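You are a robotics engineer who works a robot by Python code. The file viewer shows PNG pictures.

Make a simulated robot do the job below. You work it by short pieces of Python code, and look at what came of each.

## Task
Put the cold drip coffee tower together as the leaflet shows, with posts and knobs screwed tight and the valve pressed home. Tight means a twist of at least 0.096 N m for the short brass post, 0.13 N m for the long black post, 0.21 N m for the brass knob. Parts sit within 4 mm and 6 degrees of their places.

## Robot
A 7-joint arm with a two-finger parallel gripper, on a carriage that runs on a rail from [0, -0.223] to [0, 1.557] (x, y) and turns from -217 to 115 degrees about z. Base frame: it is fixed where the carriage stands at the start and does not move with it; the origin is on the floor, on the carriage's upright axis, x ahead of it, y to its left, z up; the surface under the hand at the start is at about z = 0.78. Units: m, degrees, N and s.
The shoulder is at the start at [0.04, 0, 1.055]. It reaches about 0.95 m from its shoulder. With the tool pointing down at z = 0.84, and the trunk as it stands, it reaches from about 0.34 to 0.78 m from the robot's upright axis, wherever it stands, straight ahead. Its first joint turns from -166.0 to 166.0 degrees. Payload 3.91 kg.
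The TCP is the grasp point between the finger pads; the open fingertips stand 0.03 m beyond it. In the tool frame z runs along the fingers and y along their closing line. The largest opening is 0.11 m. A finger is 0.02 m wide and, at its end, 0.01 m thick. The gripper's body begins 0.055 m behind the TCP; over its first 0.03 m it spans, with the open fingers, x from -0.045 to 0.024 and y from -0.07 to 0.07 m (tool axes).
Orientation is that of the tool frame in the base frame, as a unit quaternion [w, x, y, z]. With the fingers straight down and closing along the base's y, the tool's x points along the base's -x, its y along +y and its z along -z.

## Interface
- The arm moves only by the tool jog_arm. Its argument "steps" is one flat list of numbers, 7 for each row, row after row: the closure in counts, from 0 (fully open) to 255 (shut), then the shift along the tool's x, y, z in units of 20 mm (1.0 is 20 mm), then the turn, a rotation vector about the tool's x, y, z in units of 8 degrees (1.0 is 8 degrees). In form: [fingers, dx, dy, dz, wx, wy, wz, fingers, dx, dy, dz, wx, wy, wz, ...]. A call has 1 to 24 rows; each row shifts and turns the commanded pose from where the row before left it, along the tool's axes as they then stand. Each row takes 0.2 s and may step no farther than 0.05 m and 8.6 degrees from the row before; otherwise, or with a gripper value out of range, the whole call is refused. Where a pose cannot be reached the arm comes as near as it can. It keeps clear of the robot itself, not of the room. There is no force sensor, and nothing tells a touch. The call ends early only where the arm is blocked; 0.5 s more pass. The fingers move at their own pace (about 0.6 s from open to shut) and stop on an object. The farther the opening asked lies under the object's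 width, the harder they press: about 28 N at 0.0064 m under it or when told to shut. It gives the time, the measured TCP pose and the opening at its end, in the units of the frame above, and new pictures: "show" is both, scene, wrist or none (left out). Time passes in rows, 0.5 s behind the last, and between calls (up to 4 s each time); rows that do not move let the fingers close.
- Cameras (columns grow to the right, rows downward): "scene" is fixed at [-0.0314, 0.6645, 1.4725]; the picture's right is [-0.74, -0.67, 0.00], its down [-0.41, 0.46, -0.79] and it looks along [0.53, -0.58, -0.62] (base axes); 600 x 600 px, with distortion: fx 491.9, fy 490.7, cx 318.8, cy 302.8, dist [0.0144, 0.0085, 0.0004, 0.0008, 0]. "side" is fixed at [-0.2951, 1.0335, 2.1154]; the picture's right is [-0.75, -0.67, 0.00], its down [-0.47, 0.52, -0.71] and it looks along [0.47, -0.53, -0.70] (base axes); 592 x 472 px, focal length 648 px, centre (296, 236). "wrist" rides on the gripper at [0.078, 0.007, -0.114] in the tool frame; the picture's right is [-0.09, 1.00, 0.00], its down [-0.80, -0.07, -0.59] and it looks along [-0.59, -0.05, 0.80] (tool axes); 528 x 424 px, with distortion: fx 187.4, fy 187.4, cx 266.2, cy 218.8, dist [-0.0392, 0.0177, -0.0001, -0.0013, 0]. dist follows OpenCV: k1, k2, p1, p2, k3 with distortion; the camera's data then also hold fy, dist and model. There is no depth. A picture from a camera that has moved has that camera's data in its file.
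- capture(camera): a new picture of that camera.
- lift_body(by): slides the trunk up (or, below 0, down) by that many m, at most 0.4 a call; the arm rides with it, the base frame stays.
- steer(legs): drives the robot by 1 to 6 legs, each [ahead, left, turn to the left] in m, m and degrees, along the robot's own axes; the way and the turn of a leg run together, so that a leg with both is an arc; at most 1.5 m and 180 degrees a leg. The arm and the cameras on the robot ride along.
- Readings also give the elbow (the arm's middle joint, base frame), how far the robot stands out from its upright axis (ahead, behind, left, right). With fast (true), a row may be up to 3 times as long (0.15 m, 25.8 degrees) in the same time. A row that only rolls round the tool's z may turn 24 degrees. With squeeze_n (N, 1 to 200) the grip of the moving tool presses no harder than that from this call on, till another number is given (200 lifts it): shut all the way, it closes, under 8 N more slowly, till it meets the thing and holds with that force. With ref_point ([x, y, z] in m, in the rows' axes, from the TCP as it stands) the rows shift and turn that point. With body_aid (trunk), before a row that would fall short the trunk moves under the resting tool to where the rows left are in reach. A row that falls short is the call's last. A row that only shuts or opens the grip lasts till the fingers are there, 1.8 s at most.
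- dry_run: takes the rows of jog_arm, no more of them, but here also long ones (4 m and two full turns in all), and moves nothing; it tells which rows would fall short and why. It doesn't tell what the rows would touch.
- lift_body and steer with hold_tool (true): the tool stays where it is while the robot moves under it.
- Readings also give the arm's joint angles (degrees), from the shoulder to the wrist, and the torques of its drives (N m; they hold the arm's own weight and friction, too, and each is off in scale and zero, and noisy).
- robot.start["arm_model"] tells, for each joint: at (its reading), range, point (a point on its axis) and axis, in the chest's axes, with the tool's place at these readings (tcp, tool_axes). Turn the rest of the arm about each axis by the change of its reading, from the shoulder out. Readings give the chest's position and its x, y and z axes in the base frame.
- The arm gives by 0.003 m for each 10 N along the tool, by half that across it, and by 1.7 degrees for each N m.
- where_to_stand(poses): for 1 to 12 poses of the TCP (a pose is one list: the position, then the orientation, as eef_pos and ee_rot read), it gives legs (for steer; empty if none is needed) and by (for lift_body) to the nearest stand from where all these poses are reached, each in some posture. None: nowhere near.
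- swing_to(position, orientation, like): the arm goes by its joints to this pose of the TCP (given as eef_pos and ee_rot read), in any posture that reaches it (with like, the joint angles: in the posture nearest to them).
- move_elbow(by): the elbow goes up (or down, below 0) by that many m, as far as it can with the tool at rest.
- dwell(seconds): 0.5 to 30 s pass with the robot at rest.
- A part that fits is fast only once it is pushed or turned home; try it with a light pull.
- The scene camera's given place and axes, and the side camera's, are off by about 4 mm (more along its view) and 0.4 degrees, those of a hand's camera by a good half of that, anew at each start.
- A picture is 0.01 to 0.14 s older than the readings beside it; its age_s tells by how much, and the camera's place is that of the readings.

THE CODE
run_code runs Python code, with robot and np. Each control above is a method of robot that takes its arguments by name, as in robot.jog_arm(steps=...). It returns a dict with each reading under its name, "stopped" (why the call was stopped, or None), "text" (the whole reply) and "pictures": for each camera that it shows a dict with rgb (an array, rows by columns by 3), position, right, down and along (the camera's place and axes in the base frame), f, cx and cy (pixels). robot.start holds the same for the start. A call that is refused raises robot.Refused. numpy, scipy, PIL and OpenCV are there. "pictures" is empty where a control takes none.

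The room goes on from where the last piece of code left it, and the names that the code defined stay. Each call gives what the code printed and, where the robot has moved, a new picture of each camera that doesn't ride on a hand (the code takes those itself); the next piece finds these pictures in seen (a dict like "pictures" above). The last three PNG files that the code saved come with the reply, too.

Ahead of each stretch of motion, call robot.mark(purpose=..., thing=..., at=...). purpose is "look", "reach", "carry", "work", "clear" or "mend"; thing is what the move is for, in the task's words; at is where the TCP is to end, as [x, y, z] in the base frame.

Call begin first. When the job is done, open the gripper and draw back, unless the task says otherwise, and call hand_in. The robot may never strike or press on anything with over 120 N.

Request:
begin()

```text
The code runs in /workdir/runs/start0.
t: 0.0
eef_pos: [0.4613, -0.1527, 1.1197]
ee_rot: [-0.001, 0.001, 1.0, -0.001]
width: 0.1098
joint angles: [17.0, 9.6, -3.3, 102.2, 0.6, 68.3, -20.5]
joint torques: [-0.87, -17.45, 0.47, -9.71, -0.07, 0.13, -0.09]
elbow: [0.1351, -0.0303, 1.4246]
trunk travel left (down, up): [-0.5, 0.09]
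robot x, y, heading: [0.0003, -0.0001, -0.0]
stands out: [0.512, 0.209, 1.767, 0.433]
chest position: [-0.0003, -0.0001, 1.0549]
chest axes: [[1.0, 0.0, 0.0], [0.0, 1.0, 0.0], [0.0, 0.0, 1.0]]
at 0 s; pictures: scene, side
```

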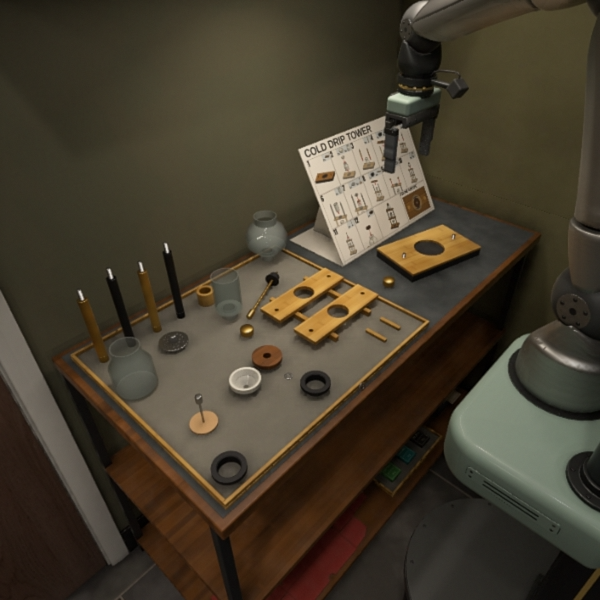

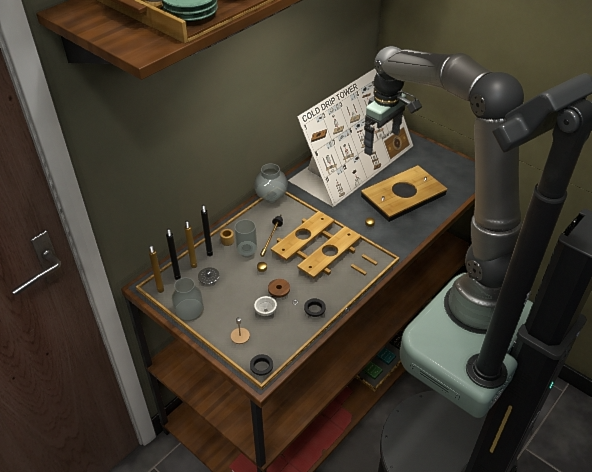

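```python
from PIL import Image
import cv2, json
print(robot.start.keys())
print(robot.start['arm_model'])
print(robot.start['text'])
r=robot.capture(camera='wrist')
print(r.keys()); 
p=r['pictures']['wrist']
print({k:v for k,v in p.items() if k!='rgb'})
Image.fromarray(p['rgb']).resize((1056,848),Image.LANCZOS).save('w.png')
s=robot.capture(camera='scene')['pictures']['scene']
print({k:v for k,v in s.items() if k!='rgb'})
Image.fromarray(s['rgb']).crop((285,100,455,275)).resize((1020,1050),Image.LANCZOS).save('s.png')
Image.fromarray(s['rgb']).crop((50,190,450,530)).resize((1400,1190),Image.LANCZOS).save('s2.png')
```

```text
dict_keys(['stopped', 'text', 't', 'eef_pos', 'ee_rot', 'width', 'joint angles', 'joint torques', 'elbow', 'trunk travel left (down, up)', 'robot x, y, heading', 'stands out', 'chest position', 'chest axes', 'pictures', 'arm_model'])
{'at': [16.98, 9.57, -3.31, 102.16, 0.59, 68.28, -20.46], 'range': [[-164.0, 164.0], [-84.0, 118.0], [-147.0, 147.0], [2.0, 147.0], [-164.0, 164.0], [-115.0, 115.0], [-172.0, 172.0]], 'point': [[0.04, 0.0, -0.16], [0.04, 0.0, 0.0], [0.0581, -0.0055, 0.1124], [0.1354, -0.0314, 0.3684], [0.2489, -0.0733, 0.3609], [0.4619, -0.1529, 0.2704], [0.4619, -0.1529, 0.2004]], 'axis': [[0.0, 0.0, -1.0], [0.292, 0.9564, 0.0], [0.1589, -0.0485, 0.9861], [0.346, 0.9382, -0.0096], [0.8704, -0.3248, -0.3699], [0.3496, 0.9369, 0.0], [0.0, -0.0001, -1.0]], 'slides': [False, False, False, False, False, False, False], 'tcp': [0.4619, -0.1529, 0.0654], 'tool_axes': [[-1.0, 0.0001, 0.0], [0.0001, 1.0, -0.0001], [0.0, -0.0001, -1.0]]}
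t: 0.0
eef_pos: [0.4613, -0.1527, 1.1197]
ee_rot: [-0.001, 0.001, 1.0, -0.001]
width: 0.1098
joint angles: [17.0, 9.6, -3.3, 102.2, 0.6, 68.3, -20.5]
joint torques: [-0.87, -17.45, 0.47, -9.71, -0.07, 0.13, -0.09]
elbow: [0.1351, -0.0303, 1.4246]
trunk travel left (down, up): [-0.5, 0.09]
robot x, y, heading: [0.0003, -0.0001, -0.0]
stands out: [0.512, 0.209, 1.767, 0.433]
chest position: [-0.0003, -0.0001, 1.0549]
chest axes: [[1.0, 0.0, 0.0], [0.0, 1.0, 0.0], [0.0, 0.0, 1.0]]
dict_keys(['stopped', 'text', 'taken', 'pictures'])
{'position': array([ 0.3855, -0.1444,  1.2344]), 'right': array([0.0873, 0.9962, 0.0012]), 'down': array([ 0.8006, -0.0708,  0.5949]), 'along': array([ 0.5927, -0.051 , -0.8038]), 'f': 187.4, 'cx': 266.2, 'cy': 218.8, 'fy': 187.4, 'dist': array([-0.0392,  0.0177, -0.0001, -0.0013,  0.    ]), 'model': 'radial', 'age_s': 0.127}
{'position': array([-0.0314,  0.6645,  1.4725]), 'right': array([-0.7424, -0.67  ,  0.    ]), 'down': array([-0.4141,  0.4588, -0.7862]), 'along': array([ 0.5267, -0.5836, -0.618 ]), 'f': 491.9, 'cx': 318.8, 'cy': 302.8, 'fy': 490.7, 'dist': array([0.0144, 0.0085, 0.0004, 0.0008, 0.    ]), 'model': 'radial', 'age_s': 0.114}
at 0 s; pictures: w.png, s.png, s2.png
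```

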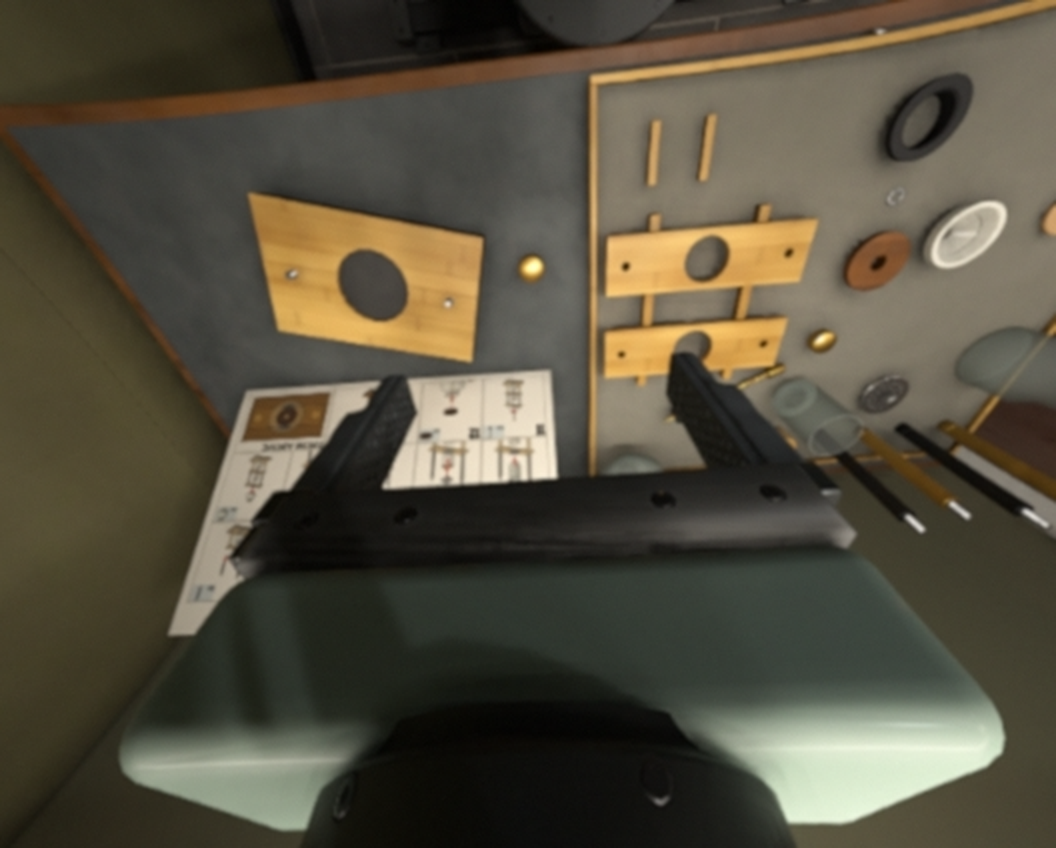

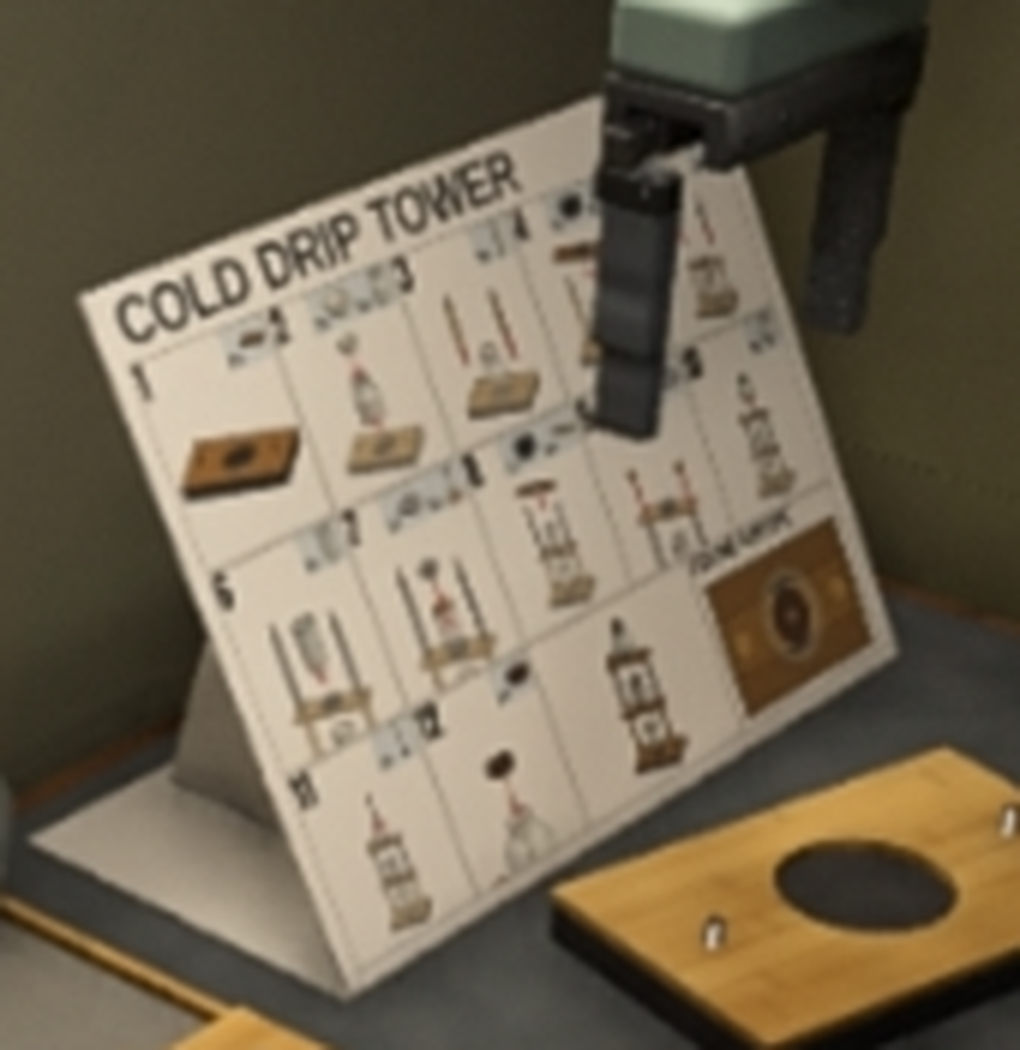

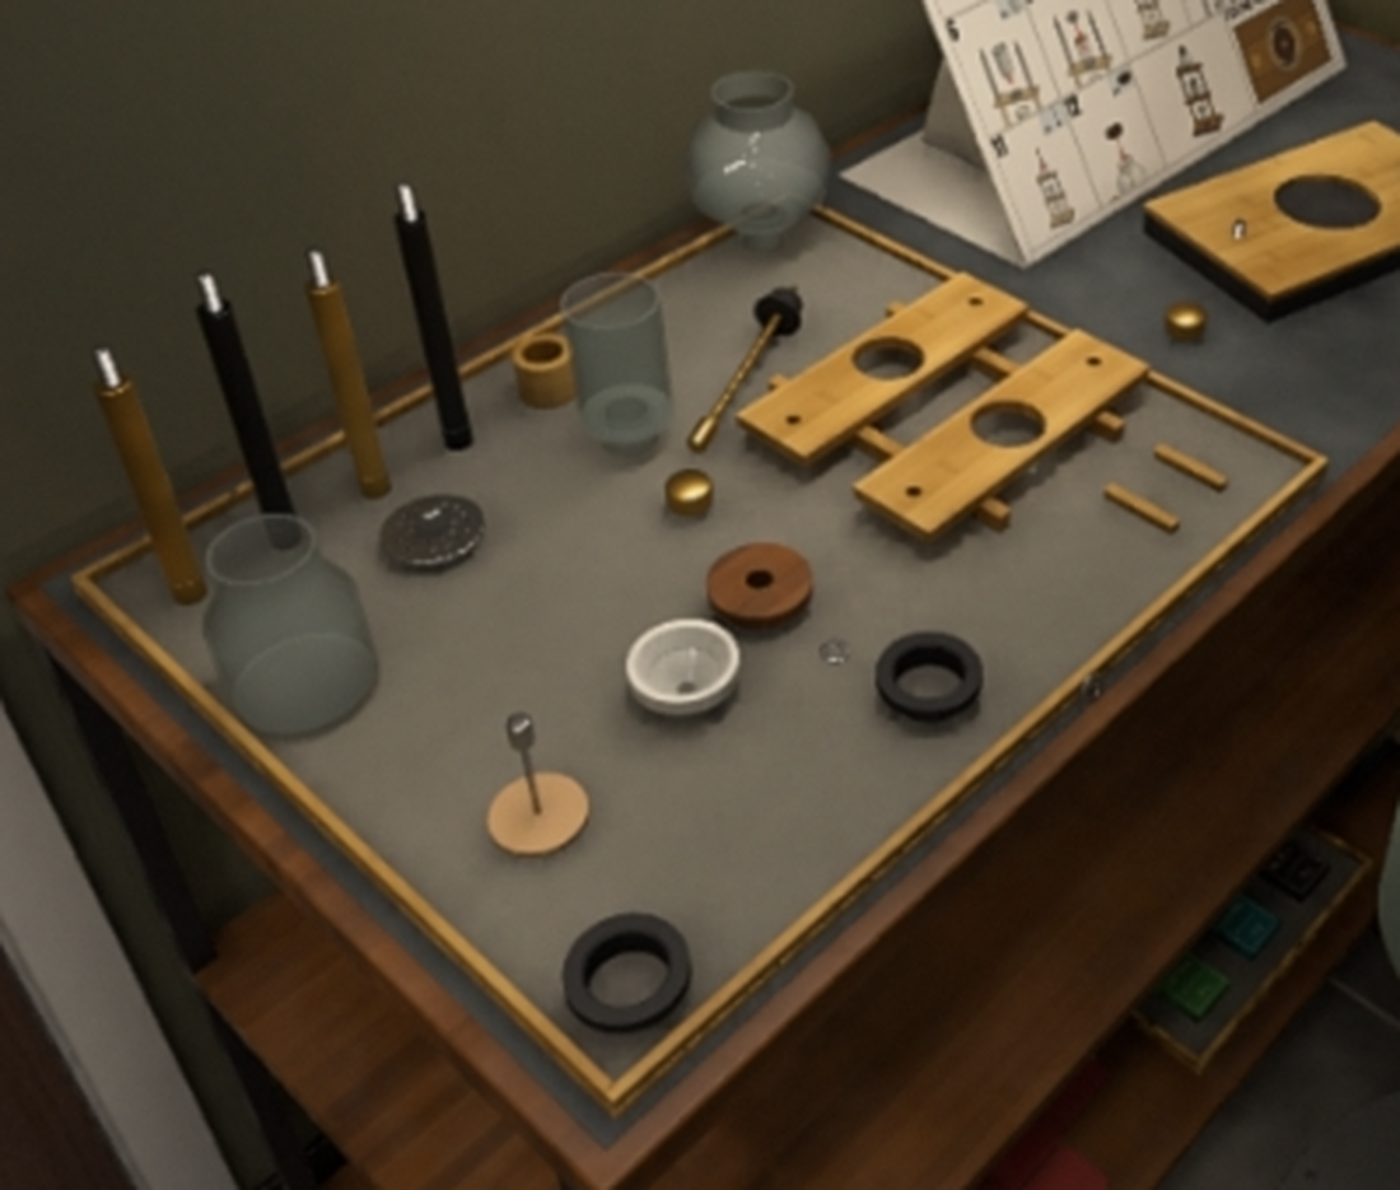

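```python
from scipy.spatial.transform import Rotation as Rot
def camR(c): return np.array([c['right'],c['down'],c['along']],float)
def camK(c):
    return np.array([[c['f'],0,c['cx']],[0,c.get('fy',c['f']),c['cy']],[0,0,1.]])
def camD(c): return np.array(c.get('dist',np.zeros(5)),float) if c.get('dist',None) is not None else np.zeros(5)
def proj(c,P):
    P=np.atleast_2d(np.array(P,float))
    X=(P-np.array(c['position']))@camR(c).T
    uv,_=cv2.projectPoints(X,np.zeros(3),np.zeros(3),camK(c),camD(c))
    return uv.reshape(-1,2)
def ray(c,uv):
    n=cv2.undistortPointsIter(np.array(uv,float).reshape(-1,1,2),camK(c),camD(c),None,None,(cv2.TERM_CRITERIA_COUNT|cv2.TERM_CRITERIA_EPS,50,1e-10)).reshape(-1,2)
    d=np.c_[n,np.ones(len(n))]@camR(c)
    return d/np.linalg.norm(d,axis=1,keepdims=True)
def onz(c,uv,z):
    d=ray(c,uv); o=np.array(c['position'])
    return o+d*((z-o[2])/d[:,2:3])
def tri(obs):
    A=np.zeros((3,3));b=np.zeros(3)
    for c,uv in obs:
        d=ray(c,uv)[0];M=np.eye(3)-np.outer(d,d);A+=M;b+=M@np.array(c['position'])
    P=np.linalg.solve(A,b)
    return P,[np.round(proj(c,P)[0]-np.array(uv),1) for c,uv in obs]
def crop(c,box,k,name,grid=10,gamma=1.0):
    x0,y0,x1,y1=box
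    im=c['rgb'][y0:y1,x0:x1]
    if gamma!=1: im=(255*(im/255.)**gamma).astype(np.uint8)
    im=cv2.resize(im,None,fx=k,fy=k,interpolation=cv2.INTER_CUBIC).copy()
    if grid:
        for x in range((x0//grid+1)*grid,x1,grid):
            X=int((x-x0+.5)*k); cv2.line(im,(X,0),(X,8),(255,255,0),1); cv2.putText(im,str(x),(X-12,20),0,.38,(255,255,0),1)
        for y in range((y0//grid+1)*grid,y1,grid):
            Y=int((y-y0+.5)*k); cv2.line(im,(0,Y),(8,Y),(255,255,0),1); cv2.putText(im,str(y),(10,Y+4),0,.38,(255,255,0),1)
    if name: Image.fromarray(im).save(name)
    return im
np.set_printoptions(precision=4,suppress=True,linewidth=150)
W0=p; S0=s; D0=robot.capture(camera='side')['pictures']['side']
print({k:v for k,v in D0.items() if k!='rgb'})
crop(D0,(285,60,430,215),7,'d.png',0)
crop(D0,(130,150,450,400),5,'d2.png',20)
# leaflet corners
for nm,a,b in [('TL',(298,149),(296,116)),('BL',(342.5,265.5),(335,207)),('BR',(434.5,208.5),(413,146))]:
    print(nm,tri([(S0,a),(D0,b)]))
print(tri([(S0,(342.5,265.5)),(W0,(275,185.5))]),tri([(S0,(434.5,208.5)),(W0,(122.5,195.5))]))
print(onz(S0,[(342.5,265.5),(434.5,208.5),(429,247),(133,385),(267,258),(229,468),(54,360),(223,531),(540,235)],0.78))
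```

```text
{'position': array([-0.2951,  1.0335,  2.1154]), 'right': array([-0.7458, -0.6662,  0.    ]), 'down': array([-0.4688,  0.5248, -0.7105]), 'along': array([ 0.4733, -0.5299, -0.7037]), 'f': 648.4, 'cx': 296.0, 'cy': 236.0, 'age_s': 0.129}
TL (array([ 0.7486, -0.1314,  1.0503]), [array([ 1. , -0.2]), array([-0.8,  0.2])])
BL (array([ 0.5809, -0.1105,  0.8131]), [array([ 3.2, -0.4]), array([-2.6,  0.3])])
BR (array([ 0.596 , -0.5511,  0.788 ]), [array([1.8, 0.5]), array([-1.5, -0.4])])
(array([ 0.6127, -0.1397,  0.7824]), [array([0.5, 0.3]), array([0.2, 0.5])]) (array([ 0.6064, -0.565 ,  0.7803]), [array([0.8, 0.1]), array([0.8, 0.6])])
[[ 0.6167 -0.1427  0.78  ]
 [ 0.6089 -0.5644  0.78  ]
 [ 0.5026 -0.3645  0.78  ]
 [ 0.6501  0.4295  0.78  ]
 [ 0.7834 -0.039   0.78  ]
 [ 0.3792  0.4232  0.78  ]
 [ 0.8248  0.4974  0.78  ]
 [ 0.3065  0.4945  0.78  ]
 [ 0.3101 -0.6216  0.78  ]]
at 0 s; pictures: d.png, d2.png
```

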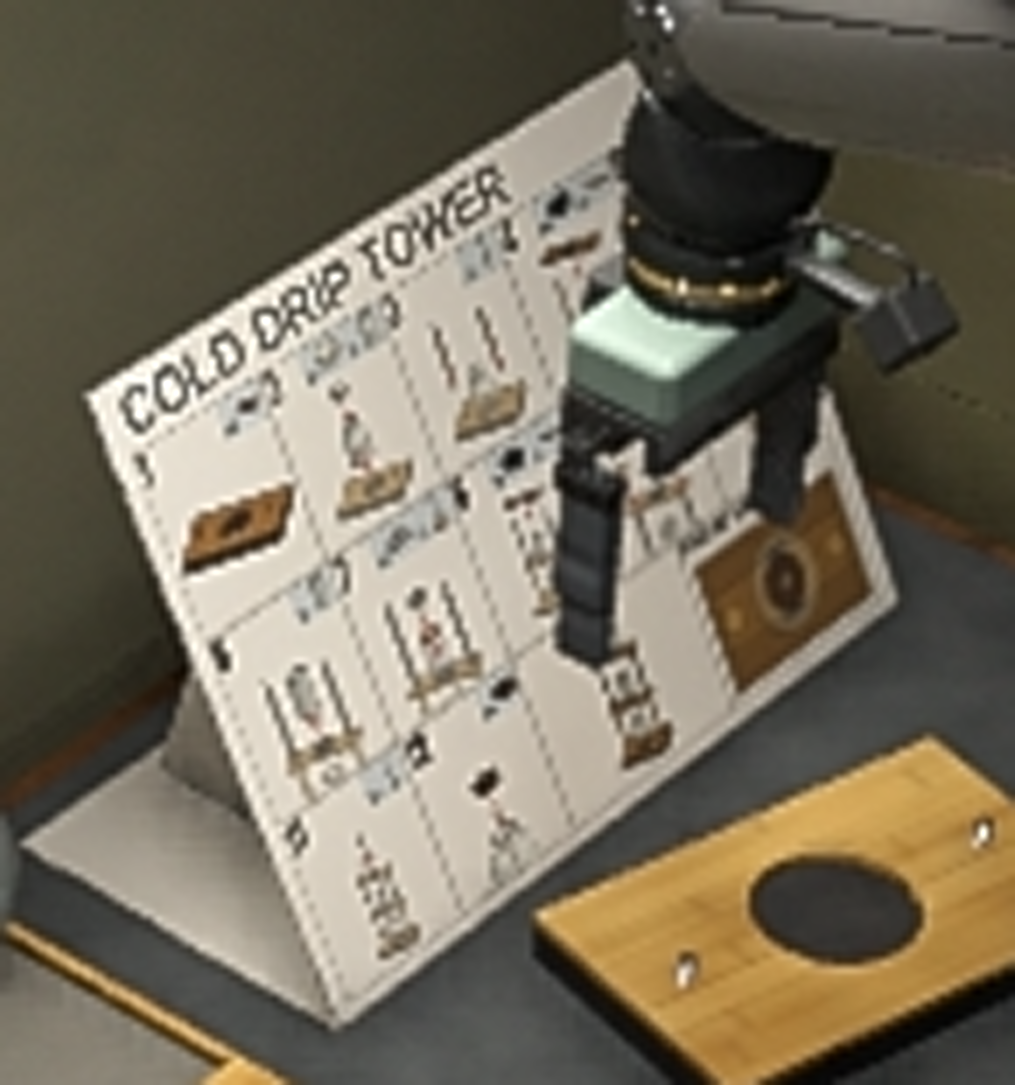

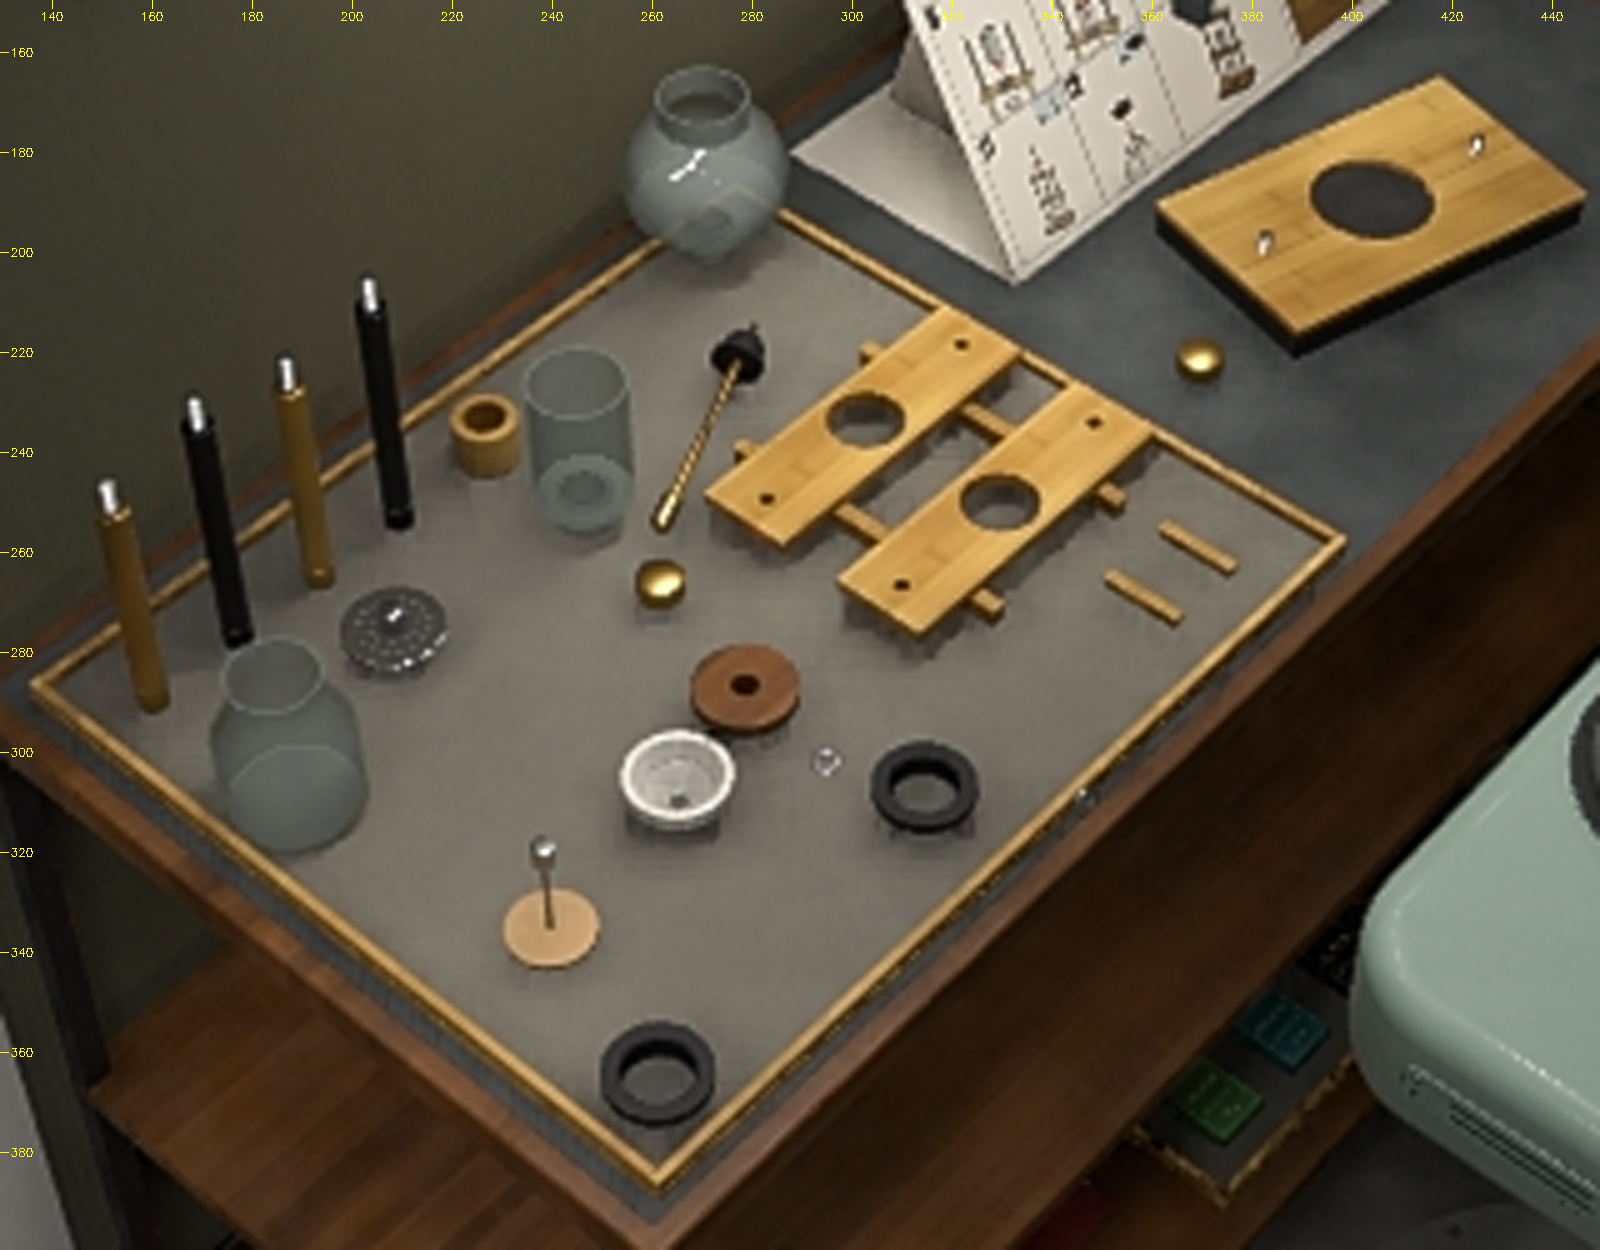

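```python
from scipy.spatial.transform import Slerp
def q2R(q): return Rot.from_quat([q[1],q[2],q[3],q[0]]).as_matrix()
def R2q(R):
    q=Rot.from_matrix(R).as_quat(); return [float(q[3]),float(q[0]),float(q[1]),float(q[2])]
RD=np.diag([-1.,1,-1])
def Rz(a): return Rot.from_euler('z',a,degrees=True).as_matrix()
def Ry(a): return Rot.from_euler('y',a,degrees=True).as_matrix()
def Rx(a): return Rot.from_euler('x',a,degrees=True).as_matrix()
def down(yaw=0,tilt=0): return Rz(yaw)@Ry(-tilt)@RD   # tilt>0: fingers lean forward (away from camera side)
class St: pass
G=St(); G.p=np.array(robot.start['eef_pos'],float); G.R=q2R(robot.start['ee_rot']); G.g=0; G.last=robot.start; G.log=[]
R0=q2R(robot.start['ee_rot']); P0=np.array(robot.start['eef_pos'])
CAM_T=R0.T@(W0['position']-P0); CAM_R=camR(W0)@R0
print(CAM_T,CAM_R)
def wcam(p,R):
    A=CAM_R@R.T
    c=dict(W0); c.update(position=p+R@CAM_T,right=A[0],down=A[1],along=A[2]); return c
def rows_from(poses,p=None,R=None):
    p=G.p.copy() if p is None else p; R=G.R.copy() if R is None else R
    rows=[]
    for (pp,RR,g) in poses:
        d=R.T@(pp-p)/0.02; w=Rot.from_matrix(R.T@RR).as_rotvec(degrees=True)/8
        rows.append([float(g),*map(float,d),*map(float,w)]); p,R=pp,RR
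    return rows
def plan(wps,v=0.04,w=8.0,r=0.04,ease=True,p0=None,R0_=None,g0=None,vend=None):
    """wps: list of (p,R,g); corners rounded with radius r; returns row poses"""
    P=[G.p if p0 is None else p0]+[np.array(x[0],float) for x in wps]
    Rs=[G.R if R0_ is None else R0_]; gs=[G.g if g0 is None else g0]
    for x in wps:
        Rs.append(Rs[-1] if x[1] is None else x[1]); gs.append(gs[-1] if (len(x)<3 or x[2] is None) else x[2])
    n=len(P); L=[max(np.linalg.norm(P[i+1]-P[i]),1e-9) for i in range(n-1)]
    sl=Slerp(np.arange(n),Rot.from_matrix(np.array(Rs)))
    def lin(u):
        i=min(int(u),n-2); return P[i]+(u-i)*(P[i+1]-P[i])
    U=np.linspace(0,n-1,400*(n-1)+1); Q=np.array([lin(u) for u in U])
    for i in range(1,n-1):
        rr=min(r,0.45*L[i-1],0.45*L[i]); a=i-rr/L[i-1]; b=i+rr/L[i]
        A,B=lin(a),lin(b)
        for k in np.where((U>a)&(U<b))[0]:
            t=0.5*(U[k]-a)/(i-a) if U[k]<i else 0.5+0.5*(U[k]-i)/(b-i)
            Q[k]=(1-t)**2*A+2*t*(1-t)*P[i]+t*t*B
    RR=sl(U); dang=np.degrees((RR[:-1].inv()*RR[1:]).magnitude()); dl=np.linalg.norm(np.diff(Q,axis=0),axis=1)
    s=np.r_[0,np.cumsum(dl)]; vv=np.full(len(dl),v)
    if ease:
        acc=0.016
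        vv=np.minimum(vv,np.sqrt(2*acc*(s[:-1]+0.001)))
        vv=np.minimum(vv,np.sqrt(2*acc*0.6*(s[-1]-s[1:]+0.0005)))
    T=np.r_[0,np.cumsum(np.maximum(dl/vv,dang/w)+1e-9)]
    N=max(1,int(np.ceil(T[-1]-1e-6))); out=[]
    for k in range(1,N+1):
        u=np.interp(T[-1]*k/N,T,U); u=min(u,n-1)
        pp=np.array([np.interp(u,U,Q[:,j]) for j in range(3)])
        out.append((pp,sl(u).as_matrix(),int(round(np.interp(u,np.arange(n),gs)))))
    return out
def dry(poses):
    rows=rows_from(poses)
    if len(rows)>24:
        idx=np.unique(np.linspace(0,len(poses)-1,24).round().astype(int)); rows=rows_from([poses[i] for i in idx])
    r=robot.dry_run(steps=sum(rows,[])); print('DRY',len(poses),r['text']); return r
def note(r,quiet=False):
    G.last=r; G.log.append({k:v for k,v in r.items() if k not in('pictures','text')})
    p=np.array(r['eef_pos']); R=q2R(r['ee_rot'])
    if not quiet:
        print('t',r['t'],'p',p,'err mm',np.round(1000*(p-G.p),1),'rot err',np.round(Rot.from_matrix(R@G.R.T).as_rotvec(degrees=True),2),'w',r['width'],'stop',r['stopped'])
        print('   q',r['joint angles'],'tau',r['joint torques'],'xy',r['robot x, y, heading'],'chest z',r['chest position'][2])
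def run(poses,quiet=False,**kw):
    i=0
    while i<len(poses):
        ch=poses[i:i+24]; r=robot.jog_arm(steps=sum(rows_from(ch),[]),**kw)
        G.p,G.R,G.g=ch[-1][0].copy(),ch[-1][1].copy(),ch[-1][2]; i+=24
        note(r,quiet or i<len(poses) and not r['stopped'])
        if r['stopped']:
            print('STOPPED',r['text']); G.p=np.array(r['eef_pos']); G.R=q2R(r['ee_rot']); raise RuntimeError('stopped')
    return r
PIC={}
def snap(name,cam='wrist'):
    c=robot.capture(camera=cam)['pictures'][cam]; c=dict(c)
    c['p']=np.array(G.last['eef_pos']); c['R']=q2R(G.last['ee_rot']); c['width']=G.last['width']; PIC[name]=c; return c
PIC['w0']=dict(W0,p=P0,R=R0,width=0.1098)
LB=np.array([0.6127,-0.14,0.782]); LR=np.array([0.6064,-0.565,0.781]); LT=np.array([0.7486,-0.1314,1.0503])
lu=(LR-LB)/np.linalg.norm(LR-LB); lv=LT-LB; lv-=lu*(lv@lu); print(np.linalg.norm(lv)); lv/=np.linalg.norm(lv); ln=np.cross(lu,lv); print(ln)
for tilt,d,s in [(45,.22,.15),(50,.22,.14),(55,.22,.125),(50,.19,.16),(50,.19,.10)]:
    R=down(0,tilt); cpos=LB+lu*0.21+lv*s+ln*d; p=cpos-R@CAM_T
    c=wcam(p,R); print(tilt,d,s,p,'tip clear',(p+R[:,2]*.03-LB)@ln, proj(c,[LB+lu*0.21+lv*t for t in (0.01,.09,.175,.26)])[:,1])
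```

```text
[ 0.076   0.0079 -0.1146] [[-0.0853  0.9964 -0.0034]
 [-0.7995 -0.0704 -0.5964]
 [-0.5944 -0.0482  0.8027]]
0.30066795672514
[-0.8922  0.0122  0.4515]
45 0.22 0.15 [ 0.6158 -0.3565  0.9874] tip clear 0.058852347514025675 [ -7.1467  95.6563 179.0559 245.2849]
50 0.22 0.14 [ 0.6132 -0.3565  0.9904] tip clear 0.06183655913225474 [-35.9652  83.7422 170.7049 235.5238]
55 0.22 0.125 [ 0.6072 -0.3563  0.989 ] tip clear 0.06602375701277237 [-58.5219  77.712  166.4286 228.7188]
50 0.19 0.16 [ 0.6489 -0.357   0.9947] tip clear 0.031836559132254756 [-154.6889   43.9524  154.7633  232.7254]
50 0.19 0.1 [ 0.6219 -0.3565  0.9411] tip clear 0.03183655913225487 [  9.7209 126.3724 212.4014 274.404 ]
at 0 s; pictures: none, as the robot has not moved
```

```python
R=down(0,50); pl=LB+lu*0.21+lv*0.13+ln*0.205-R@CAM_T
ps=plan([(pl,R,0)],v=0.045)
r=dry(ps)
```

```text
DRY 10 every row is in reach
at 0 s; pictures: scene, side
```

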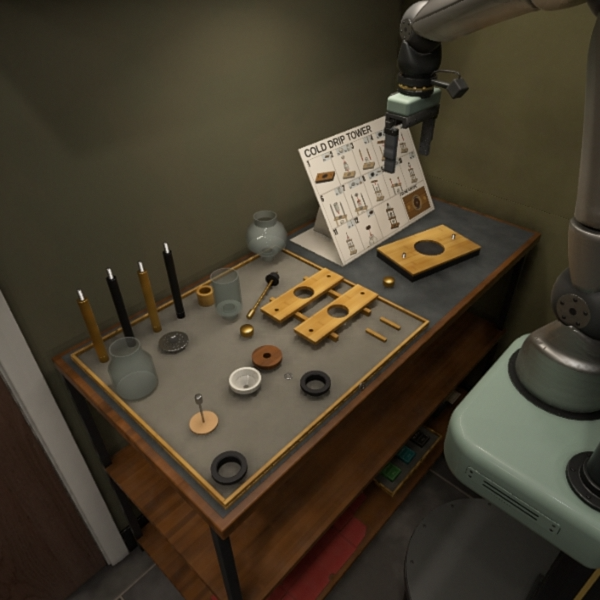

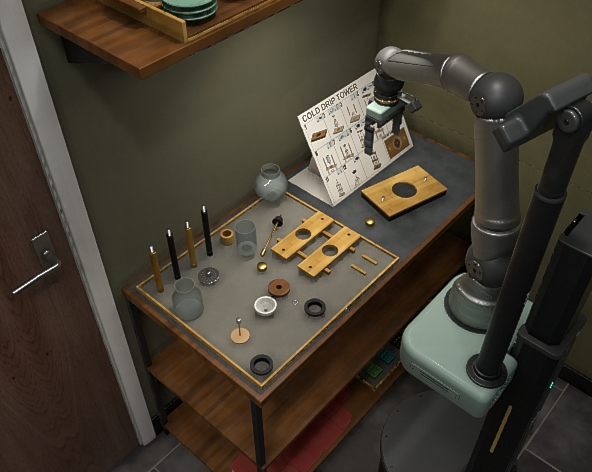

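```python
robot.mark(purpose='look',thing='leaflet',at=pl.tolist())
run(plan([([0.545,-0.315,1.01],down(0,15),0)],v=0.045)); snap('b1')
run(plan([(pl,down(0,50),0)],v=0.045)); c=snap('l1')
def leaf(c,k=4000,u0=0,u1=0.425,v0=0,v1=0.3,name='l.png'):
    us=np.arange(u0,u1,1/k); vs=np.arange(v1,v0,-1/k)
    Ug,Vg=np.meshgrid(us,vs); Pw=LB+Ug[...,None]*lu+Vg[...,None]*lv
    uv=fproj(c,Pw.reshape(-1,3)).reshape(*Ug.shape,2).astype(np.float32)
    im=cv2.remap(c['rgb'],uv[...,0],uv[...,1],cv2.INTER_LANCZOS4)
    if name: Image.fromarray(im).save(name)
    return im
def fproj(c,P):
    X=(np.atleast_2d(P)-c['position'])@camR(c).T; x=X[:,0]/X[:,2]; y=X[:,1]/X[:,2]; k1,k2,p1,p2,k3=camD(c); r2=x*x+y*y
    f=1+k1*r2+k2*r2*r2
    return np.c_[c['f']*(x*f+2*p1*x*y+p2*(r2+2*x*x))+c['cx'],c.get('fy',c['f'])*(y*f+p1*(r2+2*y*y)+2*p2*x*y)+c['cy']]
leaf(c); crop(PIC['b1'],(0,0,528,300),2,'w.png',20)
```

```text
t 2.1 p [ 0.5445 -0.3135  1.0095] err mm [-0.5  1.5 -0.5] rot err [ 0.33 -0.17  0.16] w 0.1098 stop None
   q [32.9, 30.5, -2.8, 91.1, 14.3, 47.1, -44.1] tau [-1.12, -26.54, 0.41, -8.5, 0.14, -0.13, -0.03] xy [0.0003, -0.0001, -0.0] chest z 1.0549
t 3.8 p [ 0.6221 -0.3556  0.9745] err mm [ 0.1  0.9 -0.2] rot err [ 0.26 -0.05  0.25] w 0.1098 stop None
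   q [65.4, 44.8, 36.6, 94.4, 45.2, 13.1, -87.7] tau [-0.91, -26.87, 7.48, -7.65, 0.26, 0.04, -0.09] xy [0.0003, -0.0001, -0.0] chest z 1.0549
at 4 s; pictures: scene, side, l.png, w.png
```

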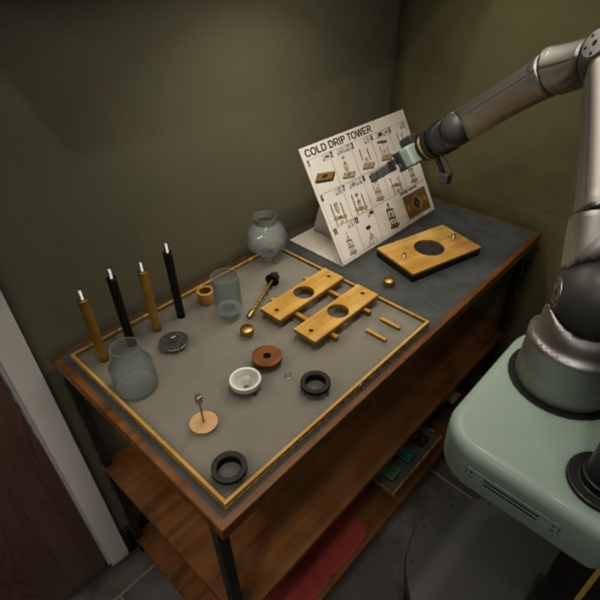

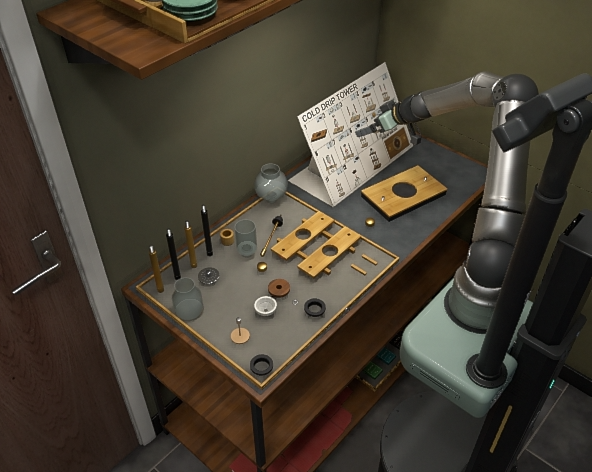

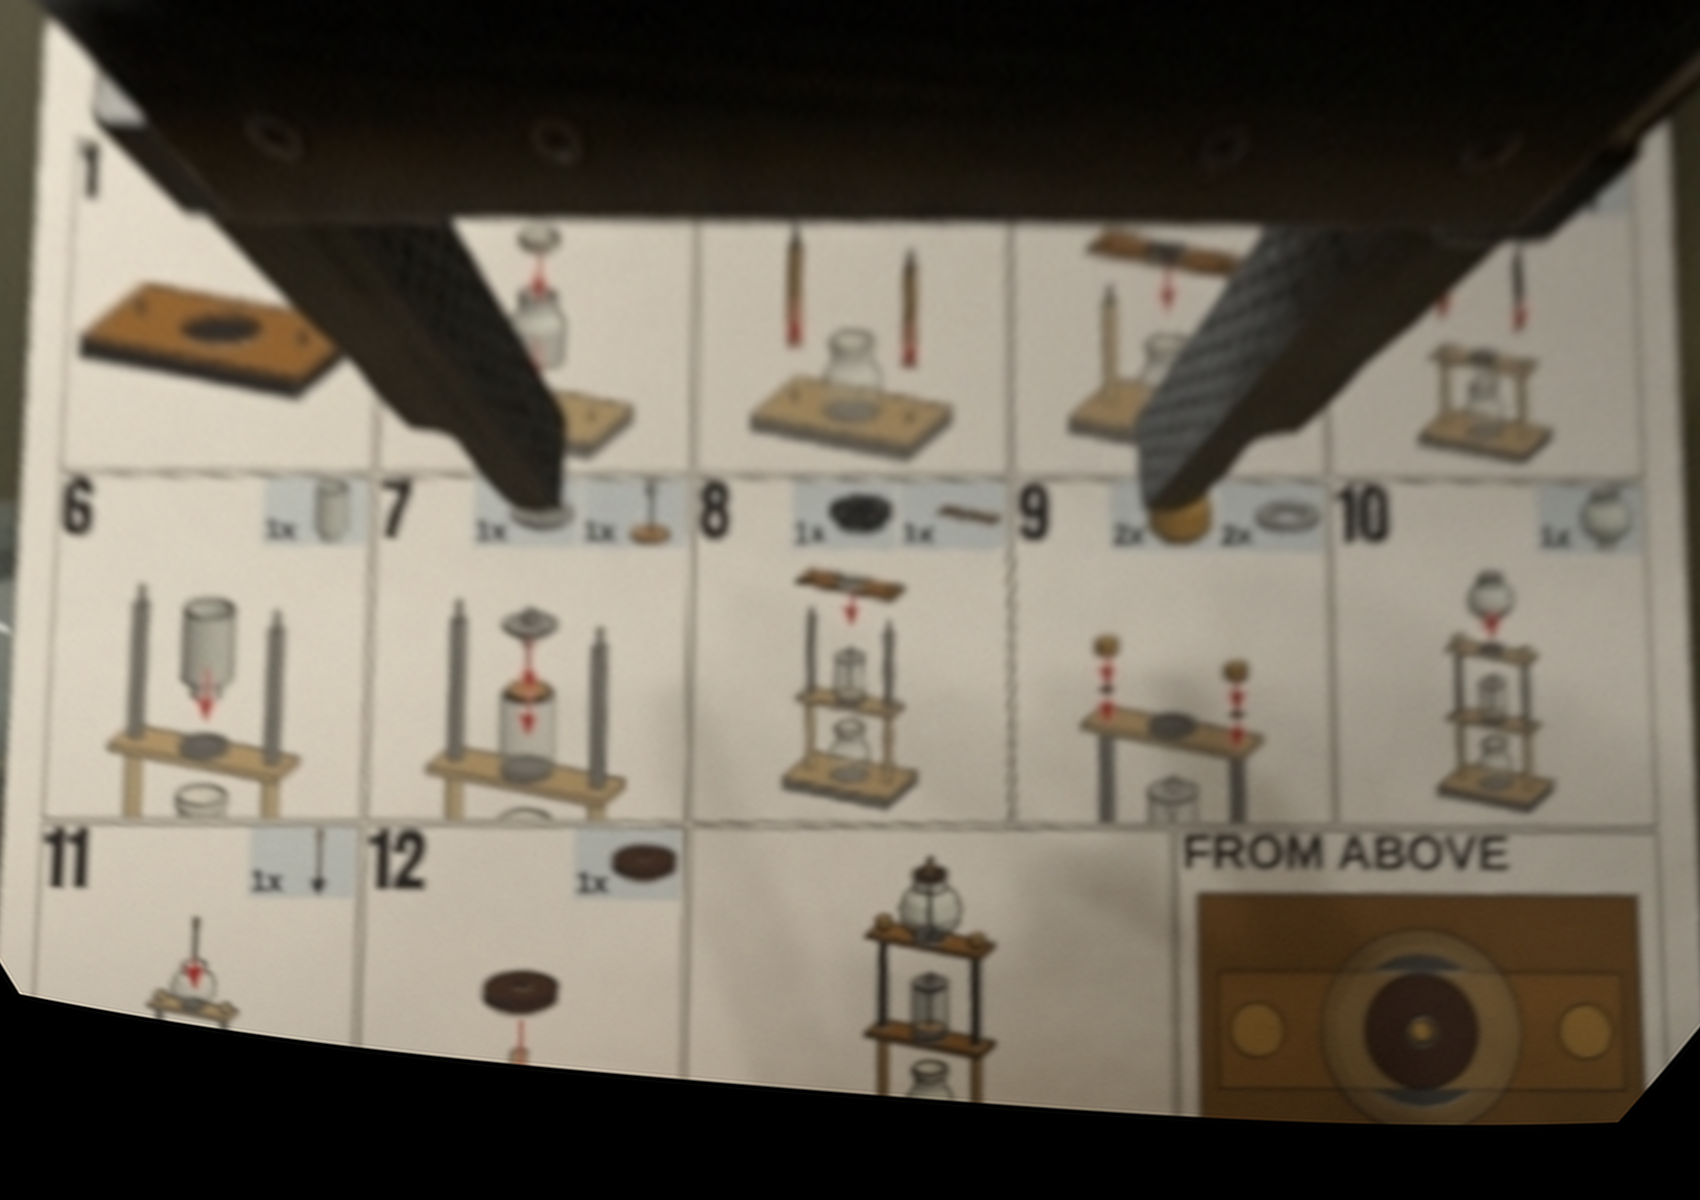

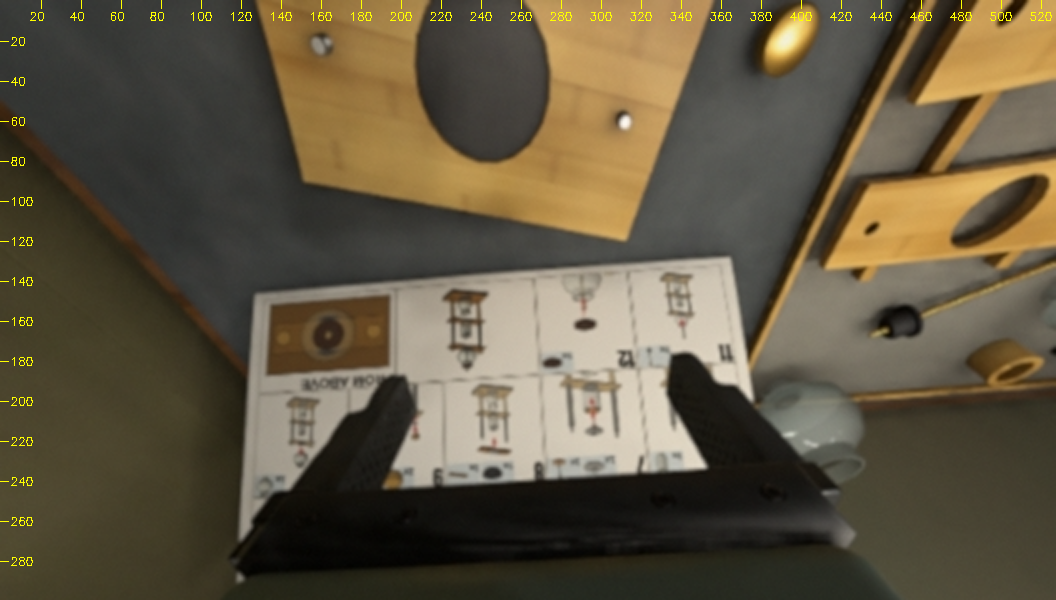

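```python
pl2=pl+lv*0.088
robot.mark(purpose='look',thing='leaflet',at=pl2.tolist())
run(plan([(pl2,down(0,50),0)],v=0.045)); c=snap('l2')
leaf(c,k=4400,v0=0.09,v1=0.29); 
im=leaf(PIC['b1'],k=4000,v0=0,v1=0.1,name='l3.png')
```

```text
t 5.3 p [ 0.6628 -0.3564  1.0528] err mm [ 1.1  0.9 -0.4] rot err [ 0.26 -0.05  0.25] w 0.1098 stop None
   q [53.0, 38.9, 23.6, 83.7, 40.0, 24.1, -71.5] tau [-0.61, -28.91, 4.91, -9.3, 0.44, -0.08, -0.14] xy [0.0003, -0.0001, -0.0] chest z 1.0549
at 5 s; pictures: scene, side, l.png, l3.png
```

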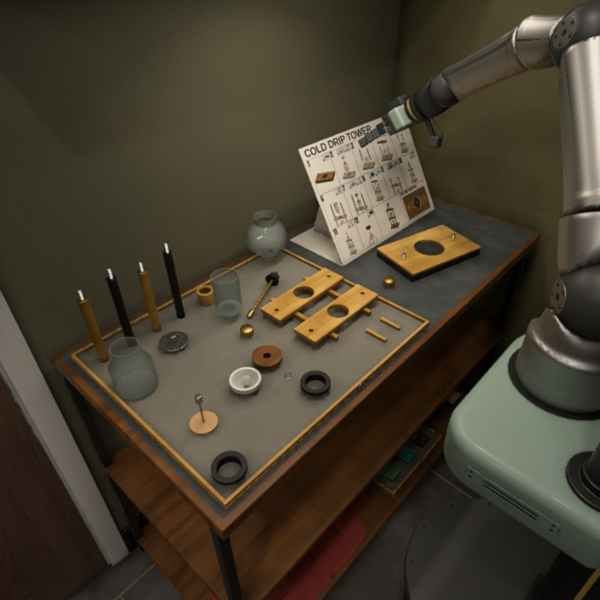

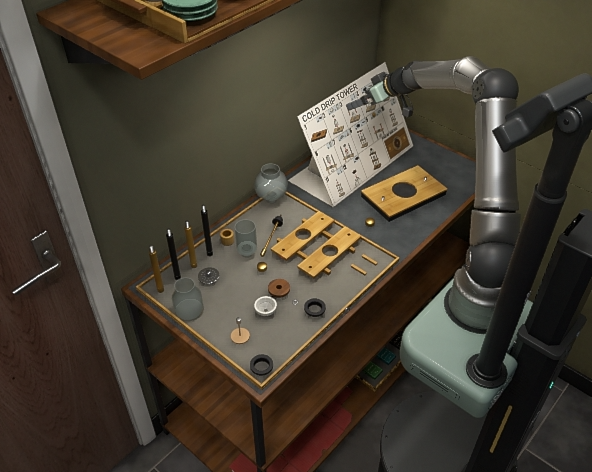

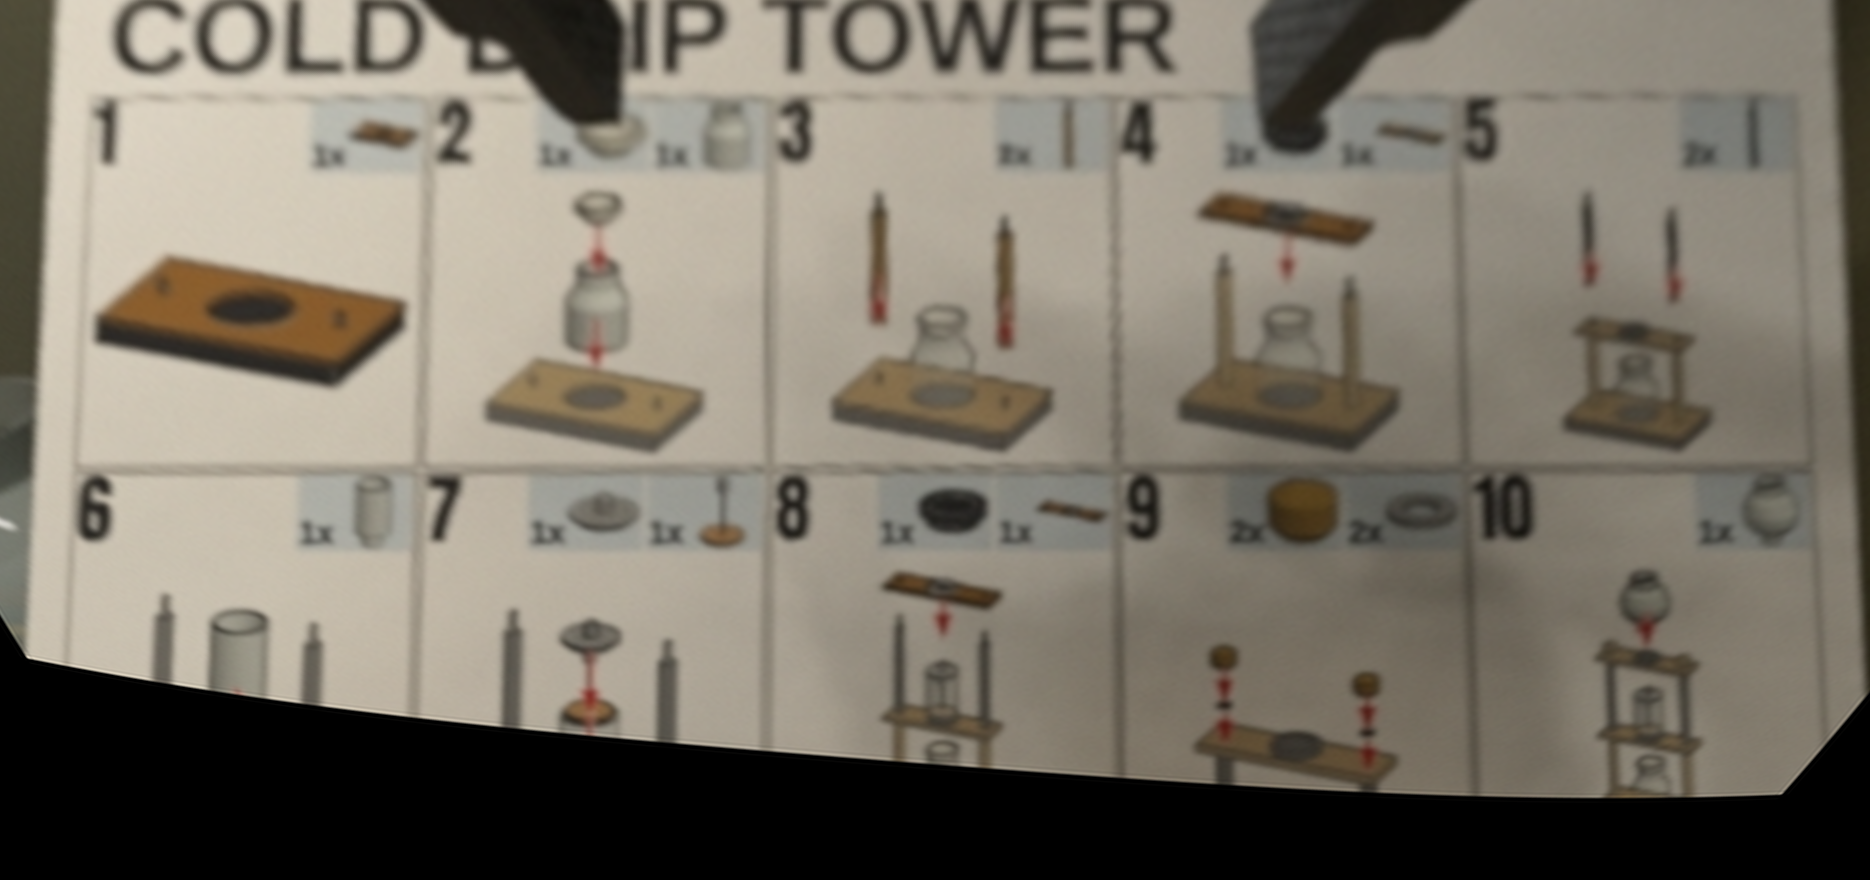

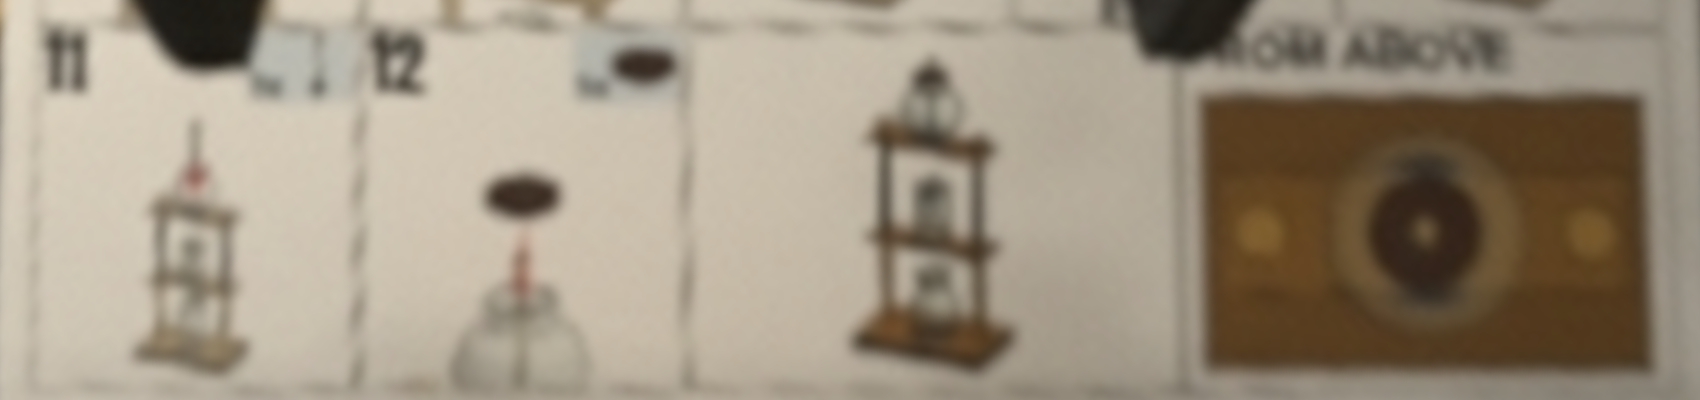

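```python
for k,c in PIC.items():
    print(k,c['R'].T@(c['position']-c['p']),(camR(c)@c['R']).round(4).tolist())
print(G.last['text'])
S1=seen['scene']; D1=seen['side']
def avg(cam,n=8):
    cs=[robot.capture(camera=cam)['pictures'][cam] for i in range(n)]
    c=dict(cs[0]); A=np.array([x['rgb'] for x in cs],float); c['rgb']=A.mean(0).round().astype(np.uint8); c['sd']=A.std(0).mean(); return c
S1=avg('scene'); D1=avg('side'); print(S1['sd'],D1['sd'])
crop(S1,(240,200,490,400),6,'s.png',10,0.8)
crop(S1,(60,230,300,510),5,'s2.png',10,0.7)
crop(PIC['w0'],(260,0,528,270),5,'w.png',10,0.8)
```

```text
w0 [ 0.076   0.0079 -0.1146] [[-0.0853, 0.9964, -0.0034], [-0.7995, -0.0704, -0.5964], [-0.5944, -0.0482, 0.8027]]
b1 [ 0.0761  0.0065 -0.114 ] [[-0.0877, 0.9961, -0.001], [-0.8008, -0.0711, -0.5947], [-0.5925, -0.0514, 0.8039]]
l1 [ 0.0766  0.0066 -0.1124] [[-0.0905, 0.9959, -0.0021], [-0.7993, -0.0739, -0.5964], [-0.594, -0.0523, 0.8027]]
l2 [ 0.0759  0.0058 -0.1132] [[-0.0881, 0.9961, -0.002], [-0.7992, -0.0719, -0.5967], [-0.5945, -0.051, 0.8024]]
t: 5.3
eef_pos: [0.6628, -0.3564, 1.0528]
ee_rot: [0.423, -0.001, 0.906, 0.003]
width: 0.1098
joint angles: [53.0, 38.9, 23.6, 83.7, 40.0, 24.1, -71.5]
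joint torques: [-0.61, -28.91, 4.91, -9.3, 0.44, -0.08, -0.14]
elbow: [0.2117, -0.2023, 1.3286]
joints allow a turn about the tool's z of: [260.0, -170.0]
trunk travel left (down, up): [-0.5, 0.09]
robot x, y, heading: [0.0003, -0.0001, -0.0]
stands out: [0.693, 0.209, 1.767, 0.433]
chest position: [-0.0004, -0.0001, 1.0549]
chest axes: [[1.0, 0.0, 0.0001], [0.0, 1.0, 0.0], [-0.0001, 0.0, 1.0]]
0.6903258965848154 0.6899895633979548
at 5 s; pictures: s.png, s2.png, w.png
```

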